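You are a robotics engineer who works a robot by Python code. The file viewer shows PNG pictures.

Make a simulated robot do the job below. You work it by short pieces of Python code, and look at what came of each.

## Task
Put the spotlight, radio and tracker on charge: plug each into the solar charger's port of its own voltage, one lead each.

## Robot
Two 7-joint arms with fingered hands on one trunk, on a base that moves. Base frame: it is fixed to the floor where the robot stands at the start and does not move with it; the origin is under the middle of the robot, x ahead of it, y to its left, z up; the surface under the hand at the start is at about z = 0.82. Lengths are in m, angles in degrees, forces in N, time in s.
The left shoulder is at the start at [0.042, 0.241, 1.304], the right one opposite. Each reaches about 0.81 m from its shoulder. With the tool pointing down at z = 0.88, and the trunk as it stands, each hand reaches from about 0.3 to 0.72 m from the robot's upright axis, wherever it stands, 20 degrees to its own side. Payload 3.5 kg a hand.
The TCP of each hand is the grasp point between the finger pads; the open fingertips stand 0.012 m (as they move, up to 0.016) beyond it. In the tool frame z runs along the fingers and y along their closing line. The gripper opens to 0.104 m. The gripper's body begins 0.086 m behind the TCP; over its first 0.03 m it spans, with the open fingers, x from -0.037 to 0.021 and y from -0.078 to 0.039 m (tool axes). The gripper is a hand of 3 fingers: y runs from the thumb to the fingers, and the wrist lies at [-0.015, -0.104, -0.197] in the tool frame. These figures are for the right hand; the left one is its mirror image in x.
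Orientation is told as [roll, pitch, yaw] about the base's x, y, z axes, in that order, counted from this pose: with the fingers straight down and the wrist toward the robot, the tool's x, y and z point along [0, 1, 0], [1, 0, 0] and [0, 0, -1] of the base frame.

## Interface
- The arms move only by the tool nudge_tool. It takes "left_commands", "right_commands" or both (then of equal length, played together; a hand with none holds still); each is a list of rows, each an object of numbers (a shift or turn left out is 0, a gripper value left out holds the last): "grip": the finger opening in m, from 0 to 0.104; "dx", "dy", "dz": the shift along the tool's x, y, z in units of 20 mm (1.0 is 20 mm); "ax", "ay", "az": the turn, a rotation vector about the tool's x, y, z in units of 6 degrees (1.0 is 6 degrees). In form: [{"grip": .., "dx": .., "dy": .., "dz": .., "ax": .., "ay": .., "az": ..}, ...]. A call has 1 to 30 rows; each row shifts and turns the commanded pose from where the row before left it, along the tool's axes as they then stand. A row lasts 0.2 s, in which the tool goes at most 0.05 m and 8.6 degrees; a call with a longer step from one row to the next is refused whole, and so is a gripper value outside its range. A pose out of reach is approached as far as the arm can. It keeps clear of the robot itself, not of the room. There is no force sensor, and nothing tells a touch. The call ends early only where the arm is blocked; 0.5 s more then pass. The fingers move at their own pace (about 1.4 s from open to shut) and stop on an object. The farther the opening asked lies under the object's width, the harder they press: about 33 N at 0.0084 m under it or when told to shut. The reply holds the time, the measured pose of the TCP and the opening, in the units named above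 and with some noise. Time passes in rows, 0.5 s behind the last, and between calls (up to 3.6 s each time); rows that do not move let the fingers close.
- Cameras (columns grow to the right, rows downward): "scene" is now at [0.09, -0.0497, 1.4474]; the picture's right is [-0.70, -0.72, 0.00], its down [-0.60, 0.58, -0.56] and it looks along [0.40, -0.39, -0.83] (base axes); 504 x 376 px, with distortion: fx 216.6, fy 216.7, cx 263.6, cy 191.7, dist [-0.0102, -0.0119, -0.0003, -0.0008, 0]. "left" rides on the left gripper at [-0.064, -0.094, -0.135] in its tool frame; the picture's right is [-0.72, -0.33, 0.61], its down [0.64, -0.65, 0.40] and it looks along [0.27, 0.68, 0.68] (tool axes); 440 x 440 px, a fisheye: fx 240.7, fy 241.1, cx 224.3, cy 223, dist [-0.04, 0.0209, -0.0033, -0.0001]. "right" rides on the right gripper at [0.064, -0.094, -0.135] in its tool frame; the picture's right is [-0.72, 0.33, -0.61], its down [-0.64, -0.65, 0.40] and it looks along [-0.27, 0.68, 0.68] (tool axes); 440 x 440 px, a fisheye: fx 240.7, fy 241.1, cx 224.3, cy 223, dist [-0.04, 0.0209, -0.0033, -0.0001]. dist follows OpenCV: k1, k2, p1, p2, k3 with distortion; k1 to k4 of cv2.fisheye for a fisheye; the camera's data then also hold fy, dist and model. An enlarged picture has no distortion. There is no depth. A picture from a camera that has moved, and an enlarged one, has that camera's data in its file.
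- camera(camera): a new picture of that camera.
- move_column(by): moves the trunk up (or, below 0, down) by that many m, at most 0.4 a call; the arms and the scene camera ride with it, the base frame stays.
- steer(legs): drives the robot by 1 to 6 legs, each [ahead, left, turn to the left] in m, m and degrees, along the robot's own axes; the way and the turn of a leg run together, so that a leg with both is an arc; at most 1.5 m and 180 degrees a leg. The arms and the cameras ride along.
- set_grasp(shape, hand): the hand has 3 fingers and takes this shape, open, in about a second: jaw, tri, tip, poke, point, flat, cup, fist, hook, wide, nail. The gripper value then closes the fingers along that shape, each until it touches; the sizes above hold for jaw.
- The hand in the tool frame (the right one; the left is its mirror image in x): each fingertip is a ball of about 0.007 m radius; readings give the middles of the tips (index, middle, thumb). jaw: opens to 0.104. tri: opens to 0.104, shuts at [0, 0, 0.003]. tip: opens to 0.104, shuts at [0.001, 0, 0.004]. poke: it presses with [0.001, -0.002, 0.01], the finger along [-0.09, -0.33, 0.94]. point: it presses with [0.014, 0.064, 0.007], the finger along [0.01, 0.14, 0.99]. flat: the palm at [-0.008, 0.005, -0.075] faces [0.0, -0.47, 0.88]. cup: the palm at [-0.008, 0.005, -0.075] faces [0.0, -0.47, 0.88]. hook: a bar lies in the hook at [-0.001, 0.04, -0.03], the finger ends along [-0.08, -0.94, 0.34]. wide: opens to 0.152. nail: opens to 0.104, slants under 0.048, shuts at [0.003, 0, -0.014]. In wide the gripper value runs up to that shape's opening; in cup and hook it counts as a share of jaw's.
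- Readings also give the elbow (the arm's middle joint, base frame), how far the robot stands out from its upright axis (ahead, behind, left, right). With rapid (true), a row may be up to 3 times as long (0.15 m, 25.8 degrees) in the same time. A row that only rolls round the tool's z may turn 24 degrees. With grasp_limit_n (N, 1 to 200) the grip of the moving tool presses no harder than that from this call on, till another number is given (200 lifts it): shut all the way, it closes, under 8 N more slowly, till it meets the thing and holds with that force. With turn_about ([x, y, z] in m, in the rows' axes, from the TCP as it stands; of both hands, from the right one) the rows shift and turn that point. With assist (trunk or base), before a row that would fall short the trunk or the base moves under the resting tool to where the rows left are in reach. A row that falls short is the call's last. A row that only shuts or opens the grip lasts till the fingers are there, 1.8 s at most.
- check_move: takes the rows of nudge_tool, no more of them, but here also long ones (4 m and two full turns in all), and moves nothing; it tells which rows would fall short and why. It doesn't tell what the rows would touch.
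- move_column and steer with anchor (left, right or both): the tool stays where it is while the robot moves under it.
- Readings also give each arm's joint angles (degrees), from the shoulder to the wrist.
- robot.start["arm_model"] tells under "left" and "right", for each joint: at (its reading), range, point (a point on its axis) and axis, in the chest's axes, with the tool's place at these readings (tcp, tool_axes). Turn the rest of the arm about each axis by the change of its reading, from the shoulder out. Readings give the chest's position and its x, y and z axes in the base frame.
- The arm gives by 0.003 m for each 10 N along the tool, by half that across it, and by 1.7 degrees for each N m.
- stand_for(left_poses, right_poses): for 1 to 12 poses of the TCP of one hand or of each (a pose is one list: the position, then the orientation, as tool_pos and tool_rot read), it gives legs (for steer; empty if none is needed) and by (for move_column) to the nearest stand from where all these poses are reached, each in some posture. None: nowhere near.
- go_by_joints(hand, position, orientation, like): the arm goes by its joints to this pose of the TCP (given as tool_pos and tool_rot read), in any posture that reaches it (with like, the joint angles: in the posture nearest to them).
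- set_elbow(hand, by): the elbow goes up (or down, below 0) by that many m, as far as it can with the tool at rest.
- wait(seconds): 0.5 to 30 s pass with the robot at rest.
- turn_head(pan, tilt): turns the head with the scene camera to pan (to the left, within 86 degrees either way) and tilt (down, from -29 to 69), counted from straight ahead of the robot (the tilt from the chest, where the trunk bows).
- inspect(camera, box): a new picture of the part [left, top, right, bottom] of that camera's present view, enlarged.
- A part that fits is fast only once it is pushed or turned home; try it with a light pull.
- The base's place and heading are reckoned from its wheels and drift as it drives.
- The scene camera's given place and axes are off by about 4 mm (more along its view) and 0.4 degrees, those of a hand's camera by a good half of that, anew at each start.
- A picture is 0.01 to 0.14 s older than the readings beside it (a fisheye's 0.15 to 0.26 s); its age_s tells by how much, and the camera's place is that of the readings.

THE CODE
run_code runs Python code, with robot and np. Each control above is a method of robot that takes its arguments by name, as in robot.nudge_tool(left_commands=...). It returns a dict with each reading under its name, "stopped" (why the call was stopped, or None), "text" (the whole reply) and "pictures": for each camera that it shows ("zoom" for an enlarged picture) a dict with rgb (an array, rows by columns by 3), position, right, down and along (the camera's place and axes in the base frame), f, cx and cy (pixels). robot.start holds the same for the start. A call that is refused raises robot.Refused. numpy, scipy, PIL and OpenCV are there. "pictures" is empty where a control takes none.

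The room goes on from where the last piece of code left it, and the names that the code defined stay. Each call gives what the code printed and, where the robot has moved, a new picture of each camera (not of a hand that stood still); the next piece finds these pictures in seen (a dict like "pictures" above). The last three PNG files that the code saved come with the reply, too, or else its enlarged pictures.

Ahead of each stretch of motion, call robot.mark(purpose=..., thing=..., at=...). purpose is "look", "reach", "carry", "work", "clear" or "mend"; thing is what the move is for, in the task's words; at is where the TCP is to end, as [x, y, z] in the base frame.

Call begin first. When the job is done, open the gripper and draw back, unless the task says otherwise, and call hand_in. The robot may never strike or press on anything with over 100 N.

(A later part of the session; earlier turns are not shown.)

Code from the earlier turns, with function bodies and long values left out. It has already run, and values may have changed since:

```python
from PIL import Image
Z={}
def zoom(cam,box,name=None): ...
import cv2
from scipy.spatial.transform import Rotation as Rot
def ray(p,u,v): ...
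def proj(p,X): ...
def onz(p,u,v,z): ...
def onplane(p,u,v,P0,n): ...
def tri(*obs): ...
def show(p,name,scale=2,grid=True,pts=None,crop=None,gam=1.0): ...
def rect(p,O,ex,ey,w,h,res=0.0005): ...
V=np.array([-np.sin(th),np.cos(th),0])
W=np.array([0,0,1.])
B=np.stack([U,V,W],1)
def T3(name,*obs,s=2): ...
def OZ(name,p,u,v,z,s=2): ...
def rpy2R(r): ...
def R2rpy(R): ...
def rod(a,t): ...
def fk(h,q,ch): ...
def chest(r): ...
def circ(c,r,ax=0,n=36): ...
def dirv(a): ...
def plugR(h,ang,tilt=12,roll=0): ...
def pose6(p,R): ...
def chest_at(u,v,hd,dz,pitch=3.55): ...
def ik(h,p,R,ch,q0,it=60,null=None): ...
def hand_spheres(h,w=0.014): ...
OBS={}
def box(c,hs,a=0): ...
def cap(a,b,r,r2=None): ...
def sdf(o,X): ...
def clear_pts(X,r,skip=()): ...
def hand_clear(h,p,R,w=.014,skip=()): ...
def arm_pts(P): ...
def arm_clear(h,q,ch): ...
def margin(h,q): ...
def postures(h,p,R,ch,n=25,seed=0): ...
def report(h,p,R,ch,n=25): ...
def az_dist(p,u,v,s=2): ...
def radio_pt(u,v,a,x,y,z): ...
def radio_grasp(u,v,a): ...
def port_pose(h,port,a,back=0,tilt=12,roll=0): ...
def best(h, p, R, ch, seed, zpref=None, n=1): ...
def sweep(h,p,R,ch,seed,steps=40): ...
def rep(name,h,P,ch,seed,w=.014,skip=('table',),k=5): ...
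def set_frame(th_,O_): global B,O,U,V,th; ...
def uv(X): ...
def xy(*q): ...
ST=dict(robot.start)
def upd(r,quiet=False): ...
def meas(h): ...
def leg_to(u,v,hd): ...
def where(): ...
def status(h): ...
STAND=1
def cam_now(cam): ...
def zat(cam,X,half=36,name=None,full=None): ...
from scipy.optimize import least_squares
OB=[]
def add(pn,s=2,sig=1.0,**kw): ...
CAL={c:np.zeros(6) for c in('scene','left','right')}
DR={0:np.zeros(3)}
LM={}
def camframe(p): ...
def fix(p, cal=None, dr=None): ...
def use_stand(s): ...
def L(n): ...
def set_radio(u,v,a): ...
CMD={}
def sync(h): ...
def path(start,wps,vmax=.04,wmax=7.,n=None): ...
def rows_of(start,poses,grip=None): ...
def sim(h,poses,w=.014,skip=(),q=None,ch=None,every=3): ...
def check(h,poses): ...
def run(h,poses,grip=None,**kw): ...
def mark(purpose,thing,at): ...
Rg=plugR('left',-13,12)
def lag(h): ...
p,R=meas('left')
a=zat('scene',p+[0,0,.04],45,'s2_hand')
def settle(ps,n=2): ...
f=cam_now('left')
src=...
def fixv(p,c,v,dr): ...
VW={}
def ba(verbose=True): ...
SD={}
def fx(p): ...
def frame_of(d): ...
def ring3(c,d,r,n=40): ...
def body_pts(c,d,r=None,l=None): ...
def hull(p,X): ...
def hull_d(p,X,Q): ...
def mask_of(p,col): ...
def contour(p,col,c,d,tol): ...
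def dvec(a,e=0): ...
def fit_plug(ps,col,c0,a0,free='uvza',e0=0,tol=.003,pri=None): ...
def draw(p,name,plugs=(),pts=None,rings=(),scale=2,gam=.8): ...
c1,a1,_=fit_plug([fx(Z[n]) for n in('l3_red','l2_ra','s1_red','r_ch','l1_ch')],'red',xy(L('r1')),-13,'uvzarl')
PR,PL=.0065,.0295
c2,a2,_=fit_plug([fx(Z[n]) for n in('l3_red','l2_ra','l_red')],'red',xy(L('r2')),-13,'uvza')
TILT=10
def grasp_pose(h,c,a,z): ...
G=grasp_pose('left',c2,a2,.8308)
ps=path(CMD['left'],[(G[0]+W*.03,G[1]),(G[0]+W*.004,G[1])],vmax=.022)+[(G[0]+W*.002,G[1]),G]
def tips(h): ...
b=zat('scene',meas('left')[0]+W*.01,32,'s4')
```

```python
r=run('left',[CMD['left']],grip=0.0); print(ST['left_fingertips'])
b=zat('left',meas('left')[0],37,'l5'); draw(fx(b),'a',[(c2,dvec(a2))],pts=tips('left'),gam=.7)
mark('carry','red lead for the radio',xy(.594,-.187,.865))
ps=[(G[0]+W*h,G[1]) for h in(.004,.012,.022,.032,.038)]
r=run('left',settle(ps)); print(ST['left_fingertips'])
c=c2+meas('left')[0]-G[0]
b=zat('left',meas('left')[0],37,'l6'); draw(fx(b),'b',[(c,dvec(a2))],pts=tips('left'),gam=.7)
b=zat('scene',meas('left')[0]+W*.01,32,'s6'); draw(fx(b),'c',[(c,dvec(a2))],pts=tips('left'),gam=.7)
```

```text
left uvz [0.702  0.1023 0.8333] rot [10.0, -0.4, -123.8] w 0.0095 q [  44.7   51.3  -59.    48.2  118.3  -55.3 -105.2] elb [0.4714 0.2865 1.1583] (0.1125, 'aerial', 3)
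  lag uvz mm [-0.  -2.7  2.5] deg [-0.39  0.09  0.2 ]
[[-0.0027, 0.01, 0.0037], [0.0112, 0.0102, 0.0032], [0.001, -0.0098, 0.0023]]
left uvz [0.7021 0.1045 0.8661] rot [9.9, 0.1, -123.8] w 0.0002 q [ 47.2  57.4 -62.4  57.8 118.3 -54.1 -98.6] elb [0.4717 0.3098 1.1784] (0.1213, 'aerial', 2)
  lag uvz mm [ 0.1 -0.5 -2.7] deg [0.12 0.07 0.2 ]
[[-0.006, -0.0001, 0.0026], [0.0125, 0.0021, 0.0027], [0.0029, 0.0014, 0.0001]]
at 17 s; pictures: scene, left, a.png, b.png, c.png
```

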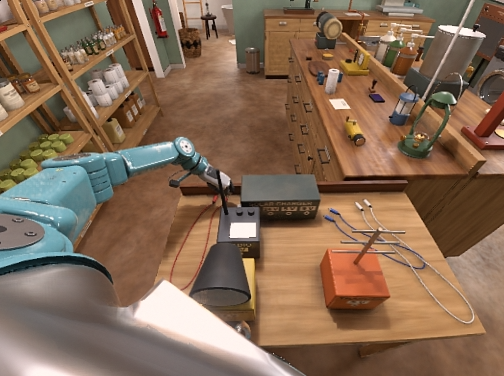

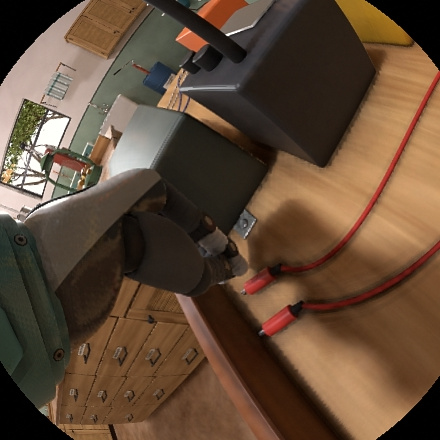

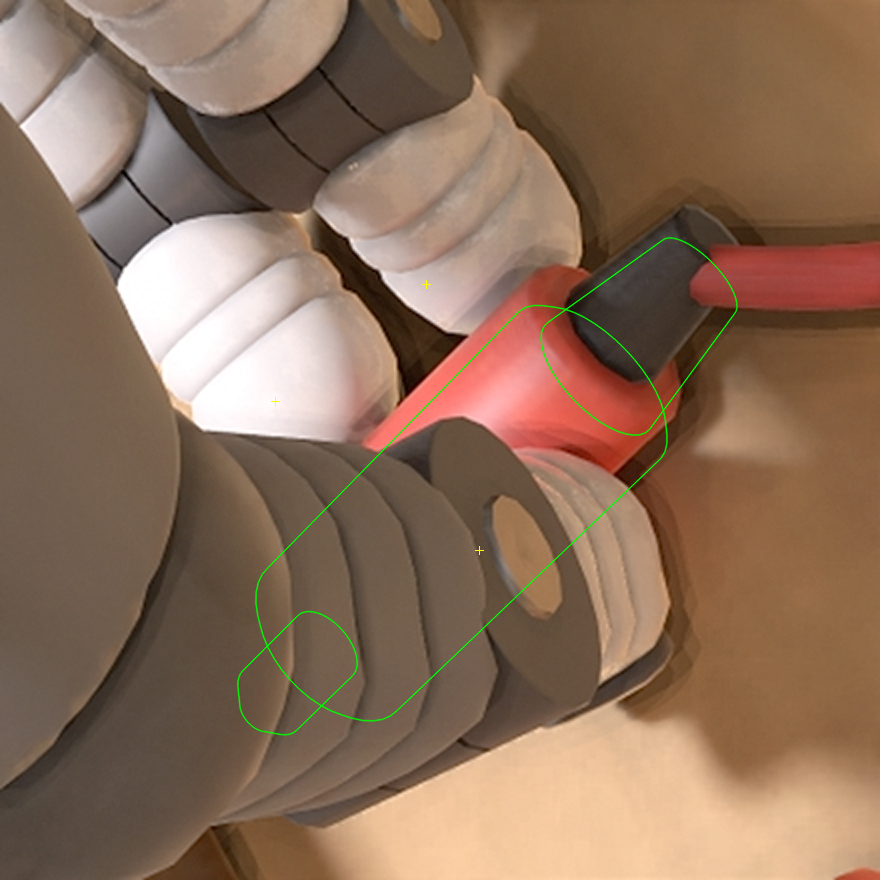

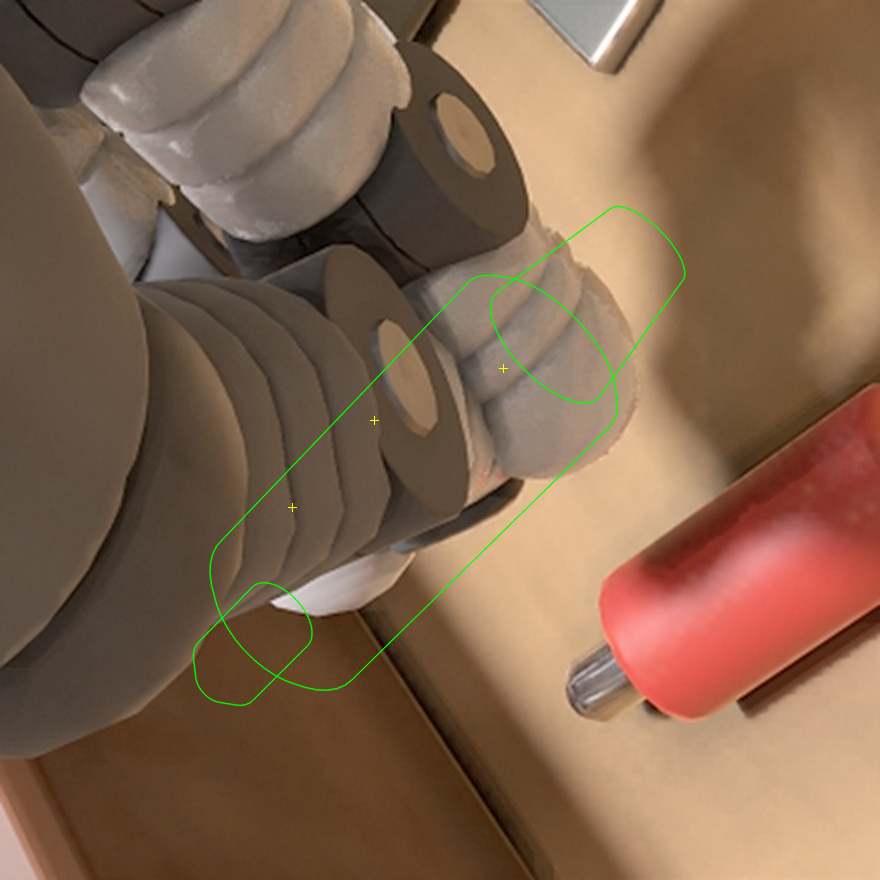

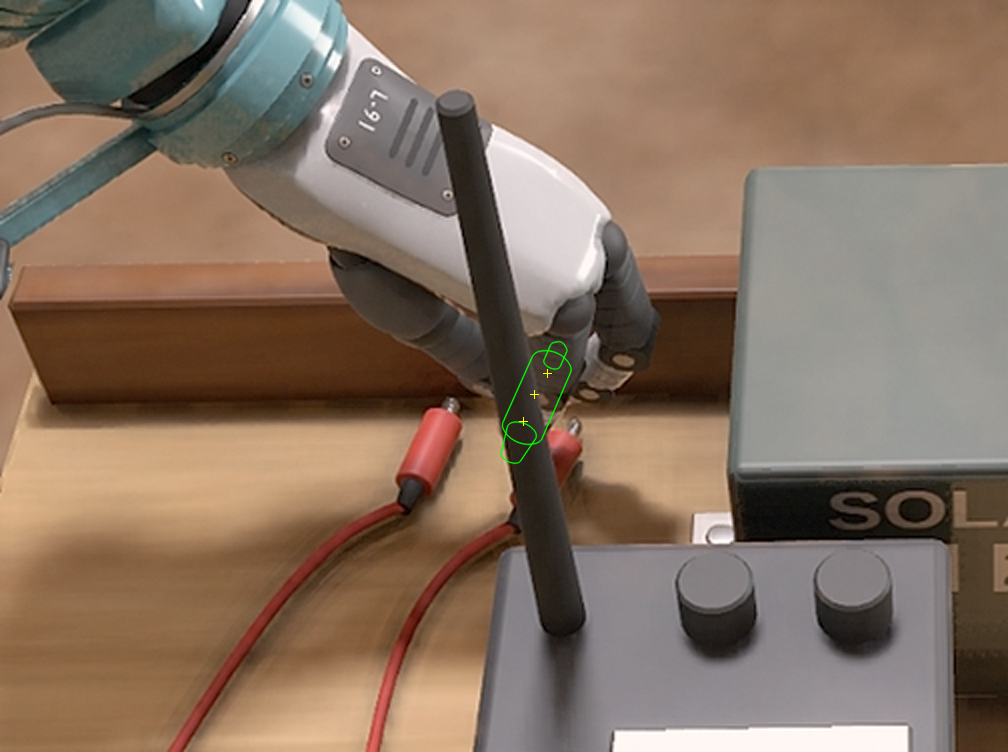

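```python
mark('mend','red lead for the radio',xy(.70,.12,.88))
ps=path(CMD['left'],[(xy(.698,.123,.888),CMD['left'][1])],vmax=.02)
r=run('left',ps)
r=upd(robot.set_grasp(shape='nail',hand='left')); print(r['text'])
```

```text
left uvz [0.6983 0.1226 0.886 ] rot [10.0, 0.1, -123.8] w 0.0002 q [ 46.3  62.1 -61.3  62.8 118.9 -54.8 -97.3] elb [0.4666 0.3323 1.1919] (0.1368, 'aerial', 2)
  lag uvz mm [ 0.3 -0.4 -2. ] deg [ 0.1  -0.02  0.2 ]
time_s: 19.4
left_tool_pos: [0.6994, -0.1296, 0.8859]
left_tool_rot: [9.9, 0.1, -123.8]
left_gripper_width: 0.0941
left_shape: nail
left_fingertips: [[-0.001, 0.054, 0.0042], [0.009, -0.0039, -0.0465], [-0.0003, -0.0531, 0.0037]]
left_joint angles: [46.3, 62.1, -61.4, 62.7, 119.0, -54.9, -97.3]
left_elbow: [0.5554, 0.1477, 1.1919]
right_tool_pos: [-0.0965, -0.5684, 1.1394]
right_tool_rot: [0.0, 0.0, -52.7]
right_gripper_width: 0.1037
right_shape: jaw
right_fingertips: [[0.0064, 0.0578, 0.0023], [-0.011, 0.0594, 0.0039], [0.0001, -0.0591, 0.0017]]
right_joint angles: [6.4, 146.7, -43.4, 129.3, 35.1, 5.6, 92.6]
right_elbow: [-0.2432, -0.3198, 1.5443]
trunk travel left (down, up): [-0.399, 0.355]
robot x, y, heading: [0.0609, -0.0247, -52.7]
stands out: [0.5, 0.24, 0.594, 0.517]
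chest position: [0.077, -0.0417, 1.3044]
chest axes: [[0.6051, -0.7937, -0.0622], [0.7952, 0.6063, 0.0], [0.0377, -0.0495, 0.9981]]
head pan, tilt: [30.0, 48.0]
at 19 s; pictures: scene, left
```

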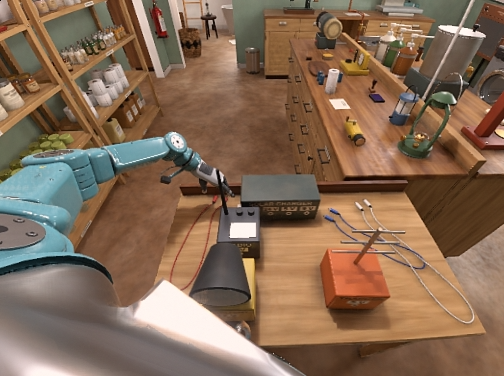

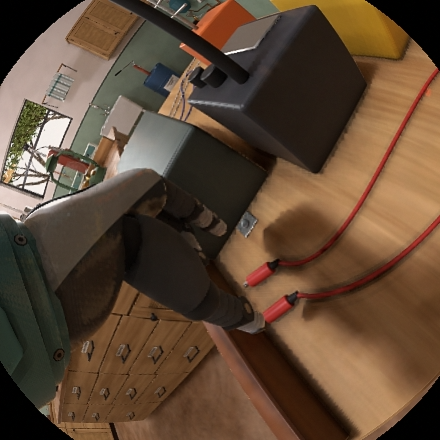

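```python
ps=path(CMD['left'],[(xy(.700,.107,.875),CMD['left'][1])],n=5)
r=run('left',settle(ps,3),grip=.024); print(ST['left_fingertips'])
b=zat('left',(meas('left')[0]+c2)/2,48,'l7')
c2,a2,_=fit_plug([fx(b)],'red',xy(.708,.102,.8262),-16,'uva')
draw(fx(b),'a',[(c2,dvec(a2))],pts=tips('left'),gam=.7)
b=zat('scene',meas('left')[0]+W*.01,32,'s7'); draw(fx(b),'b',[(c2,dvec(a2))],pts=tips('left'),gam=.7)
```

```text
left uvz [0.699  0.1079 0.8735] rot [9.9, 0.1, -123.8] w 0.025 q [ 46.7  59.  -61.6  60.1 117.8 -54.3 -97.4] elb [0.4699 0.316  1.181 ] (0.1251, 'aerial', 2)
  lag uvz mm [-1.   0.9 -1.5] deg [0.12 0.07 0.2 ]
[[-0.0036, 0.016, -0.015], [0.0093, -0.0045, -0.0482], [-0.0016, -0.0209, -0.0156]]
plug {'u': 0.7062, 'v': 0.1039, 'z': 0.8262, 'a': -21.4266, 'e': 0.0, 'r': 0.0065, 'l': 0.0295} n [374] mad mm 0.09
at 22 s; pictures: scene, left, a.png, b.png
```

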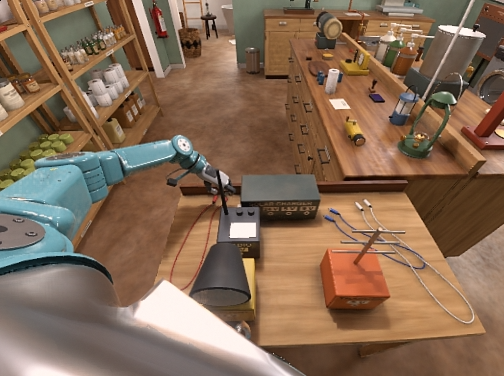

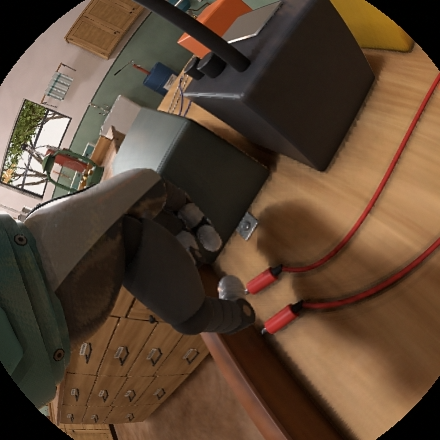

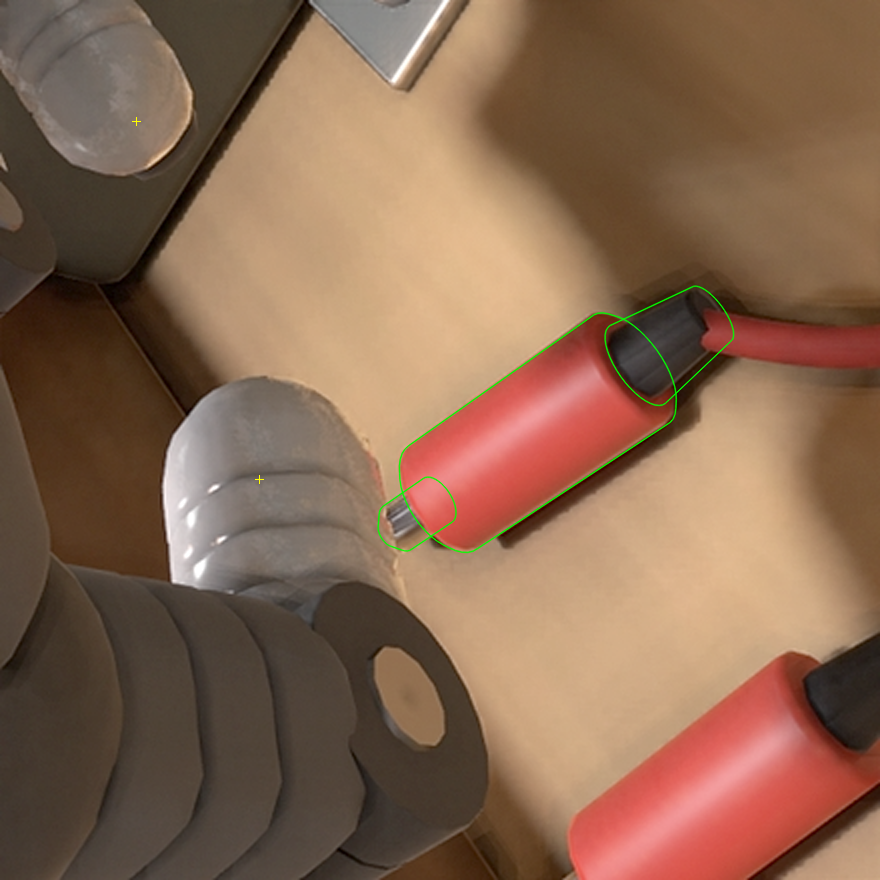

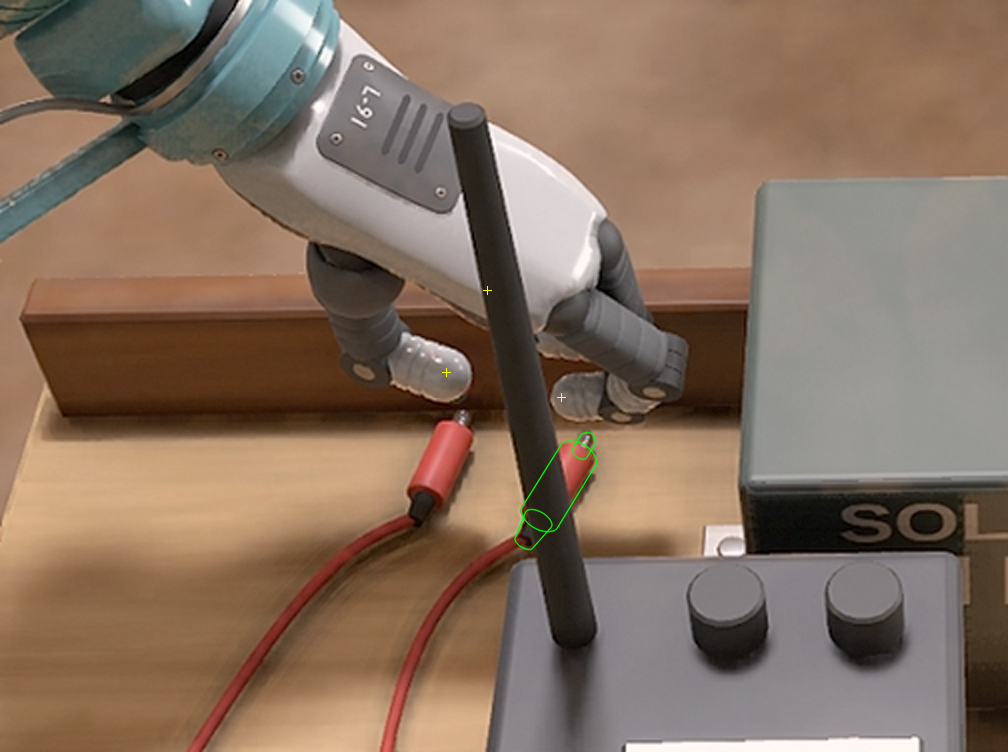

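```python
def intool(h,X): p,R=meas(h); return (np.array(X)-p)@R
X,e=tri((fx(Z['l7']),204,348.5),(fx(Z['s7']),182.5,186)); print('thumb joint disc',intool('left',X),e)
p,R=meas('left')
for n,q,x in [('idx DIP',(623,416),-.011),('idx PIP',(657,393),-.014),('idx MCP',(572,312),-.006),('mid MCP',(608,238),.016),('thumb tip',(443,373),-.0016),('idx tip',(577,397),-.0036),('mid PIP',(640,330),.014)]:
    print(n,intool('left',onplane(fx(Z['s7']),q[0]/2,q[1]/2,p+R[:,0]*x,R[:,0])))
b=zat('left',p+R@np.array([0,.0,-.03]),60,'l7b'); draw(fx(b),'a',pts=tips('left'),gam=.5)
```

```text
thumb joint disc [-0.0081 -0.0435 -0.0198] [0.0003 0.0003]
idx DIP [-0.011   0.0388 -0.0227]
idx PIP [-0.014   0.0535 -0.0445]
idx MCP [-0.006   0.0299 -0.0683]
mid MCP [ 0.016   0.0352 -0.0752]
thumb tip [-0.0016 -0.0222 -0.0147]
idx tip [-0.0036  0.0213 -0.0166]
mid PIP [ 0.014   0.0383 -0.0315]
at 22 s; pictures: a.png
```

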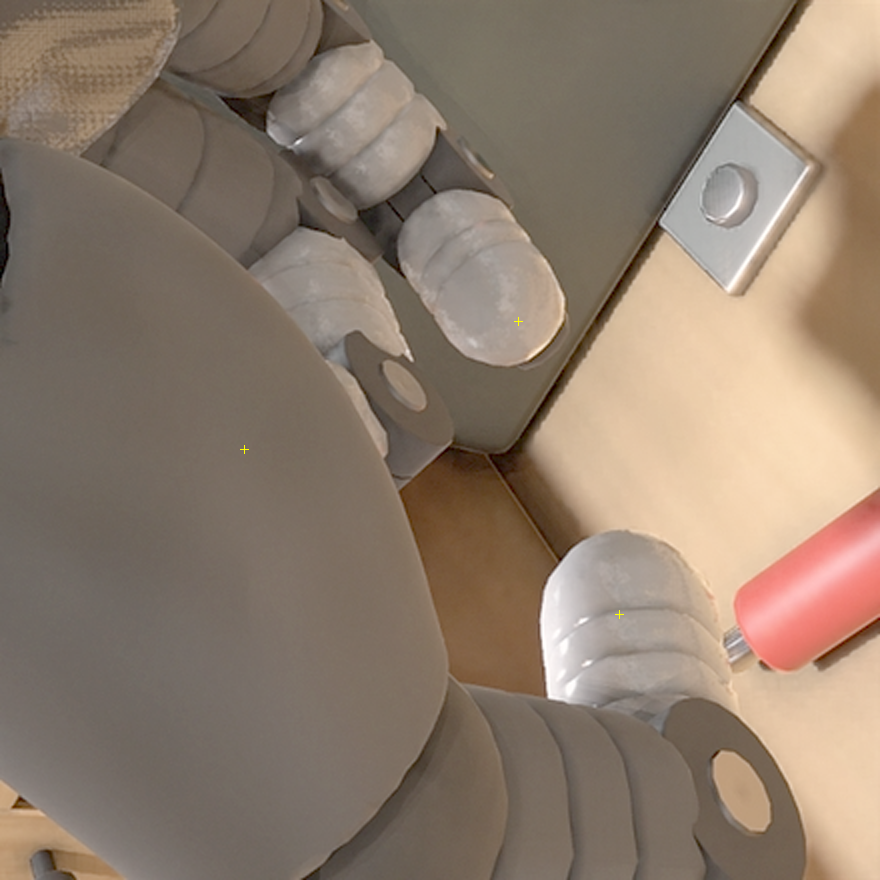

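```python
TILT=14
def hand_spheres(h,w=0.014):
    if w>.1:
        g=(w-0.014)/2
        s=[(x*k,y,z,r) for x,k in((.006,1),(-.012,1)) for y,z,r in((.014+g,0,.0075),(.02+g*.9,-.02,.009),(.03+g*.6,-.042,.010),(.033,-.07,.012))]+[(0,-.014-g,0,.0075),(0,-.02-g*.85,-.022,.010),(0,-.028-g*.55,-.05,.013),(0,-.026-g*.25,-.08,.018)]
    elif w>=.047:
        g=w/2+.007
        s=[(.001,g,.004,.0072),(.002,g+.008,-.014,.008),(.004,.03+g*.45,-.04,.009),(.008,.03,-.07,.011),(-.009,-.004,-.047,.0072),(-.011,.012,-.033,.008),(-.014,.038,-.036,.009),(-.016,.035,-.072,.011),
           (0,-g,.003,.0072),(0,-g-.009,-.018,.009),(0,-.025-g*.45,-.047,.012),(0,-.028,-.078,.017)]
    else:
        g=w/2+.007
        s=[(.003,g-.001,-.015,.0072),(.004,g+.02,-.023,.008),(.005,.046+g*.4,-.044,.009),(.008,.03,-.07,.011),(-.009,-.004,-.047,.0072),(-.011,.012,-.033,.008),(-.014,.038,-.036,.009),(-.016,.035,-.072,.011),
           (.002,-g-.001,-.015,.0072),(.001,-g-.024,-.02,.0085),(0,-.034-g*.6,-.05,.012),(0,-.03,-.078,.017)]
    s=np.array(s+[(-.003,.012,-.085,.025),(-.005,-.02,-.108,.028),(-.015,-.062,-.141,.042),(-.015,-.104,-.197,.052),(.066,-.098,-.14,.02),(.072,-.115,-.16,.02)])
    if h=='left': s[:,0]*=-1
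    return s
OBS['table'][1][2]=.8024
BIAS={'left':B@np.array([-.0003,0,-.0015]),'right':np.zeros(3)}
def at_tool(R,pt,X): return X-R@np.array(pt),R      # TCP pose that puts tool point pt on X
Rn=plugR('left',-20,TILT)
thumb=lambda w:[0,-(w/2+.007),.003]
A=at_tool(Rn,thumb(.05),xy(.713,.1237,.8305)-BIAS['left']); Bp=at_tool(Rn,thumb(.062),xy(.712,.155,.8305)-BIAS['left'])
ps=[(A[0]+W*h,Rn) for h in(.036,.034,.028,.016,.006,.001,0)]
ps[0]=((ps[0][0]+CMD['left'][0])/2,Rot.from_matrix([Rn,CMD['left'][1]]).mean().as_matrix())
ps2=path(A,[Bp],n=5)
sim('left',ps,.05,skip=('table',),every=0); sim('left',ps2,.062,skip=('table',),every=0)
mark('work','red lead for the radio',Bp[0])
r=run('left',settle(ps+ps2,1),grip=[.05]*7+[.05,.054,.058,.062,.062,.062]); print(ST['left_fingertips'],uv(tips('left')))
b=zat('left',meas('left')[0],75,'l8'); draw(fx(b),'a',[(c2,dvec(a2)),(c1,dvec(a1))],pts=tips('left'),gam=.7)
b=zat('scene',meas('left')[0]+W*.01,32,'s8'); draw(fx(b),'b',[(c2,dvec(a2)),(c1,dvec(a1))],pts=tips('left'),gam=.7)
```

```text
rows 7 worst hand (0.016, 'charger', 6, 1) arm (0.1095, 'aerial', 3, 6)
rows 5 worst hand (0.0153, 'charger', 1, 0) arm (0.1113, 'aerial', 3, 0)
left uvz [0.699  0.1194 0.8331] rot [14.1, -0.1, -130.2] w 0.0624 q [  42.2   53.6  -57.1   49.6  119.9  -56.8 -114.6] elb [0.467  0.3003 1.1588] (0.1214, 'rail', 0)
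  lag uvz mm [ 0.4 -0.2 -1.8] deg [-0.13 -0.06  0.23]
[[-0.0001, 0.0374, -0.0036], [0.0088, -0.0043, -0.0469], [0.0004, -0.0393, -0.004]] [[0.6855 0.0845 0.8366]
 [0.6978 0.1245 0.8807]
 [0.7118 0.1566 0.837 ]]
at 25 s; pictures: scene, left, a.png, b.png
```

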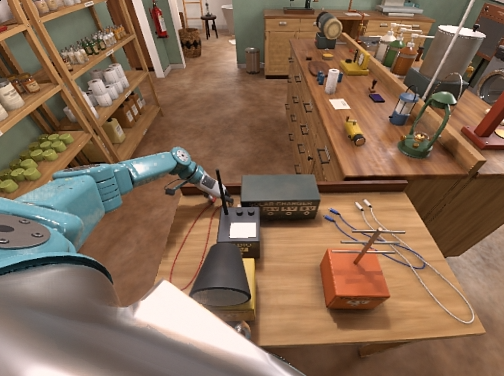

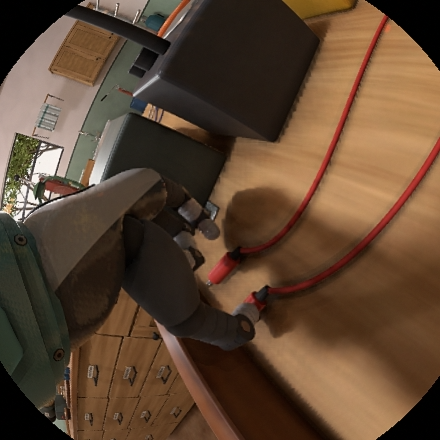

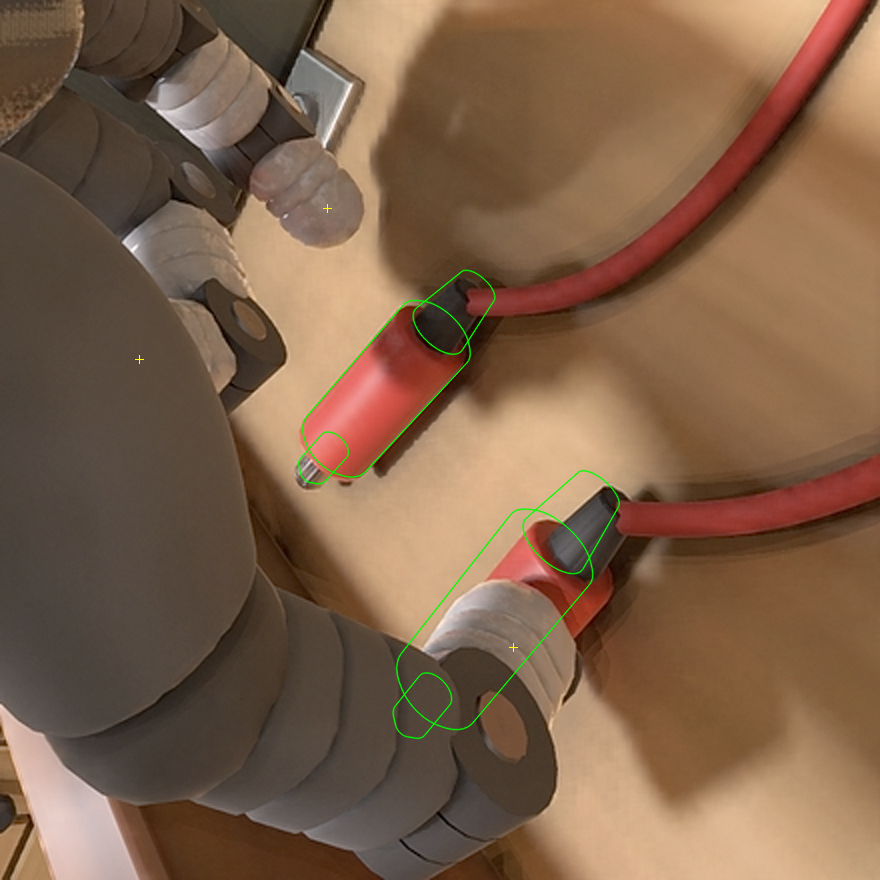

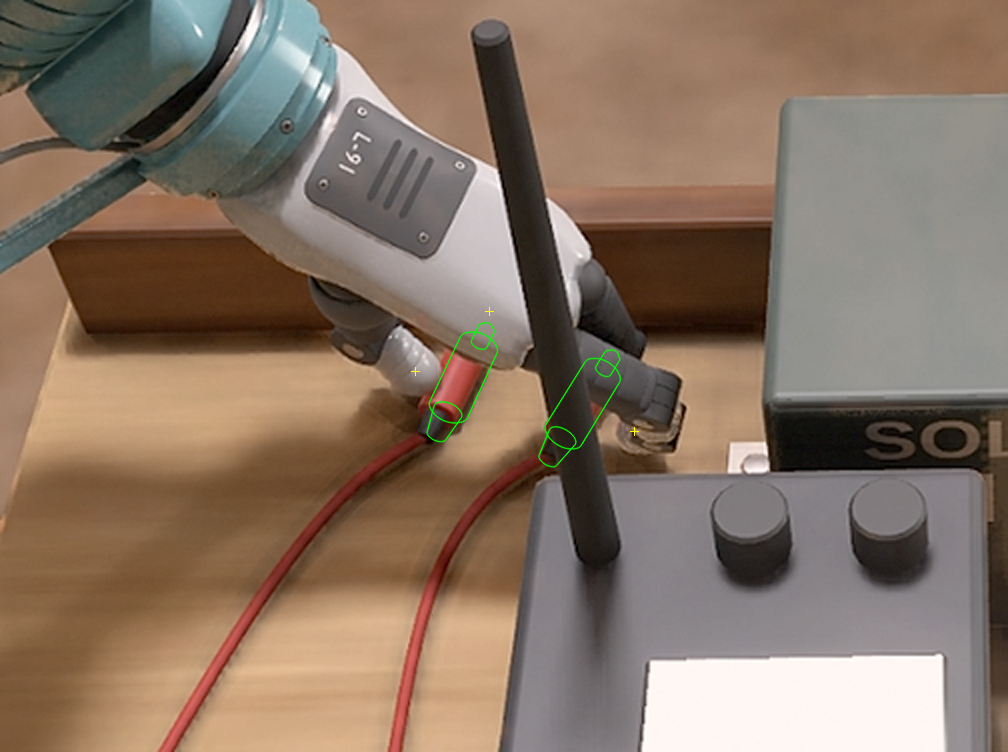

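```python
Rn=plugR('left',-12,TILT)
def idx(w): return [-.0005,w/2+.0065,float(np.interp(w,[.025,.048,.062,.094],[-.015,-.011,-.0036,.0042]))]
g0=xy(.7135,.1243,.8290)-BIAS['left']
A=at_tool(Rn,idx(.078),g0); Bp=at_tool(Rn,idx(.078),g0+B@np.array([-.001,.023,0]))
ps=path(CMD['left'],[(CMD['left'][0]+W*.014+V*.006,CMD['left'][1]),(A[0]+W*.02-V*.006,Rn),(A[0]+W*.012,Rn),A],vmax=.012)
ps2=path(A,[Bp],n=5); print(len(ps))
sim('left',ps+ps2,.078,skip=('table',),every=0)
mark('mend','red lead for the radio',Bp[0])
r=run('left',settle(ps,1),grip=.078); print(ST['left_fingertips'],uv(tips('left')))
b=zat('left',meas('left')[0],75,'l9'); draw(fx(b),'a',[(c2,dvec(a2)),(c1,dvec(a1))],pts=tips('left'),gam=.7)
```

```text
9
rows 14 worst hand (0.0029, 'rail', 8, 5) arm (0.1178, 'rail', 0, 8)
left uvz [0.7245 0.1689 0.8312] rot [14.0, 0.0, -122.5] w 0.0764 q [  43.2   52.4  -55.7   36.9  124.3  -59.2 -119.4] elb [0.4678 0.2936 1.1587] (0.1184, 'rail', 0)
  lag uvz mm [0.9 0.2 0.3] deg [-0.    0.   -0.07]
[[-0.0005, 0.0457, 0.0036], [0.0088, -0.0043, -0.0469], [0.0003, -0.0472, 0.0031]] [[0.7154 0.1241 0.8276]
 [0.7227 0.1737 0.8788]
 [0.7354 0.2148 0.8283]]
at 27 s; pictures: scene, left, a.png
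```

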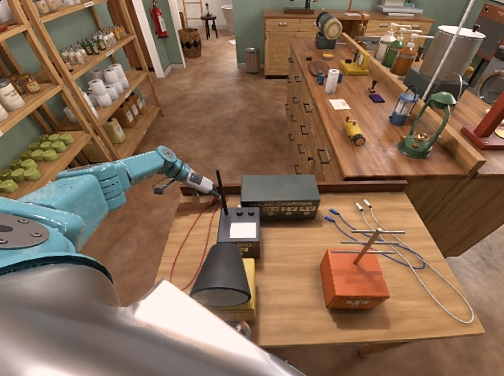

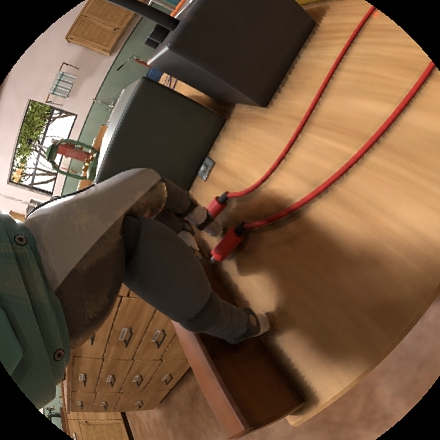

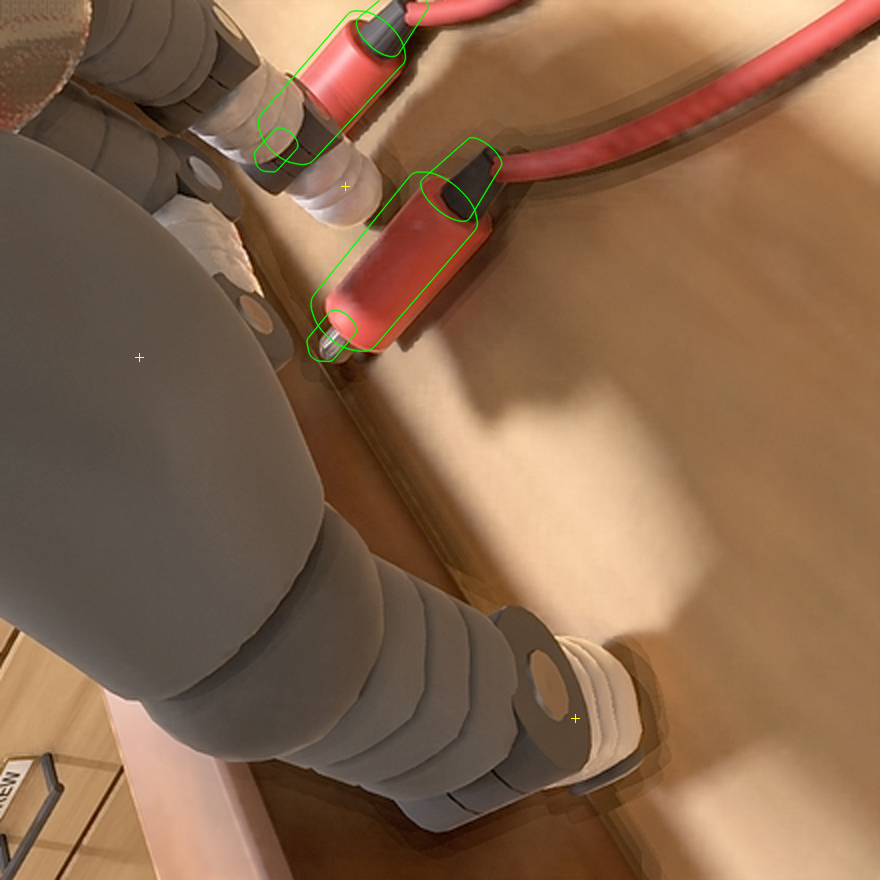

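```python
def idx(w): return [-.0005 if w>.06 else -.003,w/2+.0065,float(np.interp(w,[.025,.048,.062,.076],[-.015,-.011,-.0036,.0036]))]
PIN=np.array([-.0026,-.0015,-.015])      # middle of the nail pinch, left hand
P1=(CMD['left'][0]+B@np.array([-.003,.023,.0012]),Rn)
ps=path(CMD['left'],[P1],n=5)
r=run('left',ps)
P2=at_tool(Rn,PIN,xy(.711,.163,.852))
ps=path(CMD['left'],[P2],n=5)
r=run('left',settle(ps,2),grip=[.07,.058,.046,.034,.024,.024,.024]); print(ST['left_fingertips'],uv(tips('left')))
b=zat('left',(meas('left')[0]+xy(.717,.16,.826))/2,55,'l10')
c1,a1,_=fit_plug([fx(b)],'red',xy(.717,.162,.8265),-12,'uva',tol=.005)
draw(fx(b),'a',[(c2,dvec(a2)),(c1,dvec(a1))],pts=tips('left'),gam=.7)
b=zat('scene',meas('left')[0]+W*.01,32,'s10'); draw(fx(b),'b',[(c2,dvec(a2)),(c1,dvec(a1))],pts=tips('left'),gam=.7)
```

```text
left uvz [0.7225 0.1917 0.8336] rot [14.1, 0.0, -122.4] w 0.0717 q [  41.4   54.2  -54.    36.3  125.5  -60.8 -121.8] elb [0.4634 0.3047 1.1601] (0.1218, 'rail', 0)
  lag uvz mm [ 1.8 -0.   1.5] deg [-0.02 -0.1   0.03]
left uvz [0.7177 0.1605 0.8367] rot [14.0, 0.0, -122.6] w 0.0293 q [  40.9   55.4  -54.9   45.   123.   -56.2 -114.7] elb [0.4639 0.3101 1.1597] (0.1251, 'rail', 0)
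  lag uvz mm [ 0.9  0.2 -1.4] deg [ 0.    0.   -0.17]
[[-0.0016, 0.0188, -0.0139], [0.0089, -0.0042, -0.047], [-0.002, -0.0243, -0.0152]] [[0.7089 0.1431 0.8498]
 [0.7159 0.1651 0.8845]
 [0.7173 0.1854 0.851 ]]
plug {'u': 0.7155, 'v': 0.1589, 'z': 0.8265, 'a': -21.3647, 'e': 0.0, 'r': 0.0065, 'l': 0.0295} n [153] mad mm 0.26
at 31 s; pictures: scene, left, a.png, b.png
```

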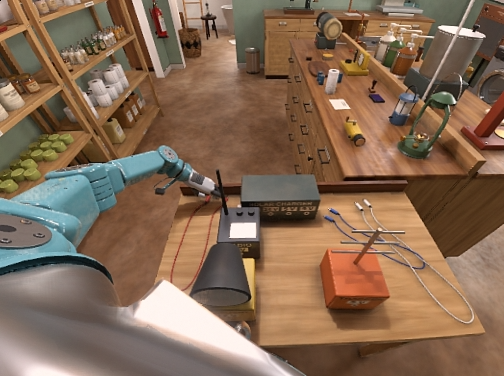

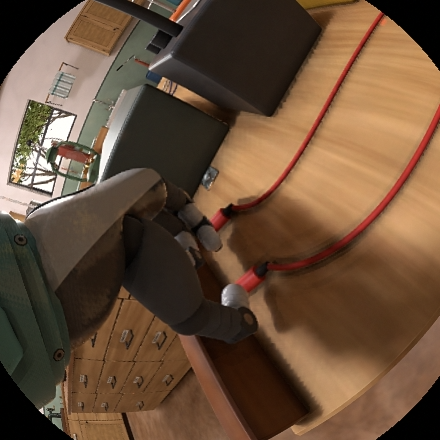

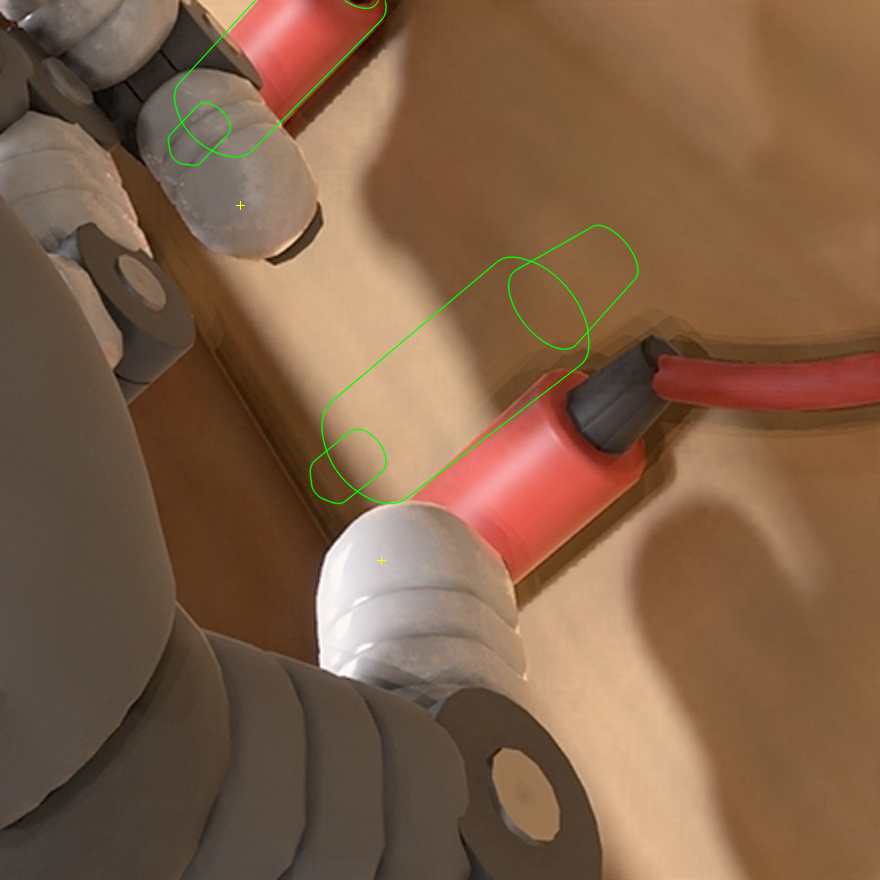

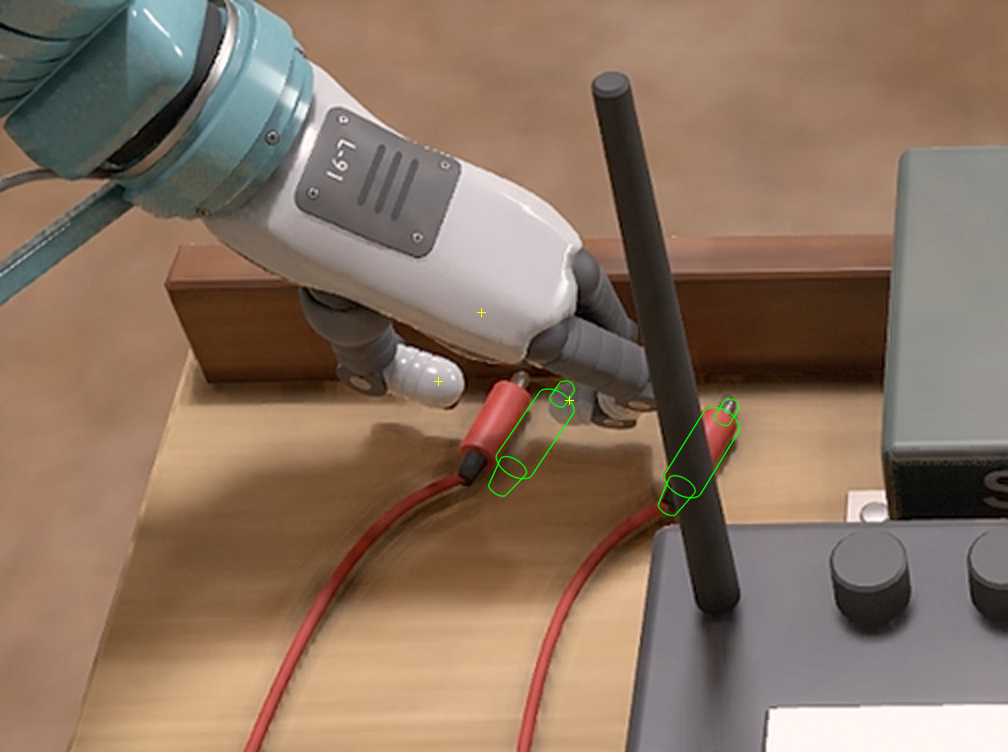

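```python
c1,a1,_=fit_plug([fx(Z['l10']),fx(Z['s10'])],'red',xy(.720,.1715,.8265),-18,'uva',tol=.003)
draw(fx(Z['l10']),'a',[(c1,dvec(a1))],gam=.7); draw(fx(Z['s10']),'b',[(c1,dvec(a1))],gam=.7)
print(uv(onz(fx(Z['l10']),130,212,.8204)),uv(onz(fx(Z['s10']),110,191,.8204)))
```

```text
plug {'u': 0.7193, 'v': 0.173, 'z': 0.8265, 'a': -15.199, 'e': 0.0, 'r': 0.0065, 'l': 0.0295} n [174, 103] mad mm 0.17
[0.744  0.13   0.8204] [0.746  0.2688 0.8204]
at 31 s; pictures: a.png, b.png
```

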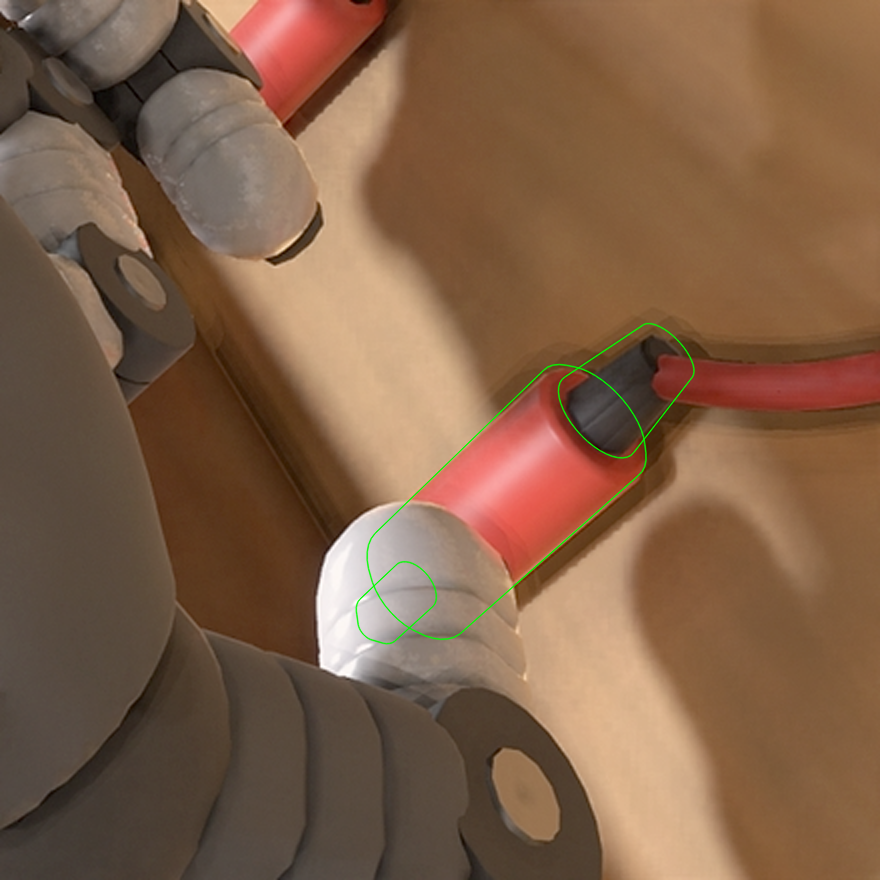

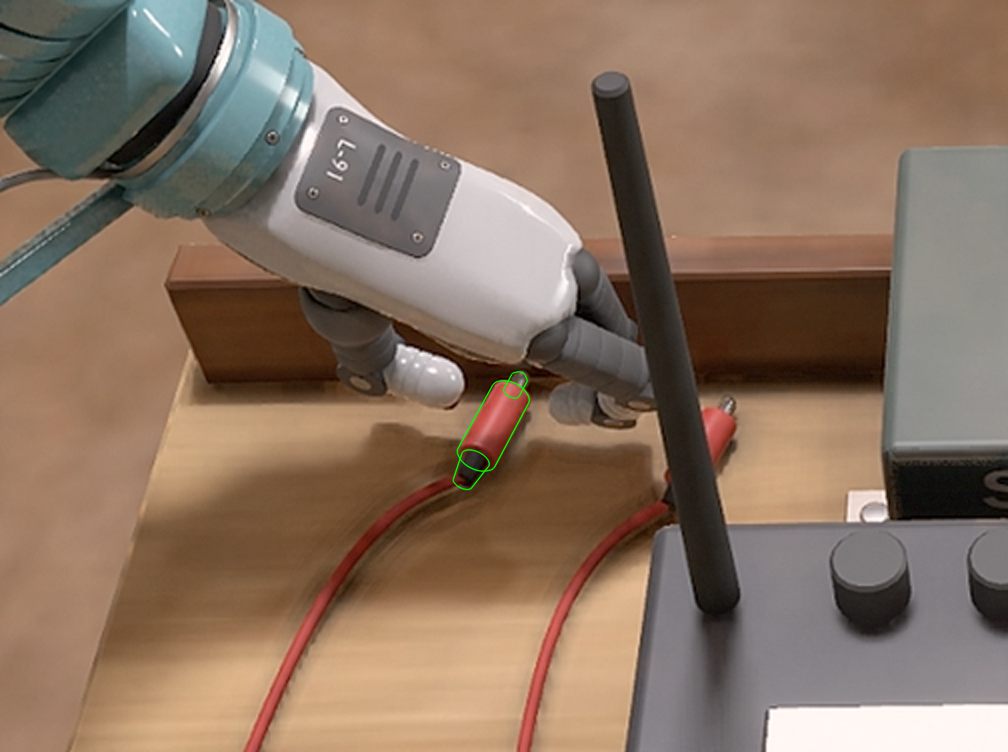

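```python
BIAS['left']=B@np.array([.0008,0,-.0013])
Rn=plugR('left',a1,TILT); X=c1-dirv(a1)*.006; X[2]=.8204+.0045
G=at_tool(Rn,PIN,X-BIAS['left']+dirv(a1+90)*.001)
mark('reach','red lead for the radio',G[0])
ps=path(CMD['left'],[(G[0]+W*.018,Rn),G],vmax=.009); sim('left',ps,.024,skip=('table',),every=0)
r=run('left',settle(ps,1),grip=.024); print(ST['left_fingertips'],uv(tips('left')))
b=zat('left',X,42,'l11'); draw(fx(b),'a',[(c1,dvec(a1))],pts=tips('left'),gam=.7)
r=run('left',[G,G,G],grip=[0.,None,None],grasp_limit_n=5); print(ST['time_s'],ST['left_fingertips'],uv(tips('left')))
b=zat('left',X,42,'l12'); draw(fx(b),'b',[(c1,dvec(a1))],pts=tips('left'),gam=.7)
b=zat('scene',meas('left')[0]+W*.01,32,'s12'); draw(fx(b),'c',[(c1,dvec(a1))],pts=tips('left'),gam=.7)
```

```text
rows 6 worst hand (0.0113, 'rail', 9, 2) arm (0.0994, 'rail', 0, 5)
left uvz [0.7201 0.1705 0.8131] rot [14.1, -0.1, -125.6] w 0.0241 q [  44.9   46.7  -53.4   25.   122.7  -64.5 -128. ] elb [0.4742 0.2653 1.1457] (0.1011, 'rail', 0)
  lag uvz mm [ 1.6 -2.1  0.8] deg [-0.12 -0.07  0.03]
[[-0.002, 0.019, -0.015], [0.0089, -0.0042, -0.047], [-0.0022, -0.0199, -0.015]] [[0.7098 0.1536 0.8272]
 [0.7185 0.1753 0.8608]
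 [0.7197 0.1912 0.8271]]
left uvz [0.7195 0.1707 0.8144] rot [13.9, -0.4, -125.7] w 0.0111 q [  45.    46.7  -53.5   25.2  122.7  -64.6 -127.8] elb [0.4723 0.2659 1.1479] (0.1014, 'rail', 0)
  lag uvz mm [ 1.  -1.9  2.1] deg [-0.36  0.2  -0.07]
33.3 [[-0.0028, 0.012, -0.0142], [0.0089, -0.0042, -0.047], [-0.0024, -0.0141, -0.0152]] [[0.7105 0.1608 0.8276]
 [0.7181 0.1757 0.8621]
 [0.7175 0.1859 0.8285]]
at 33 s; pictures: scene, left, a.png, b.png, c.png
```

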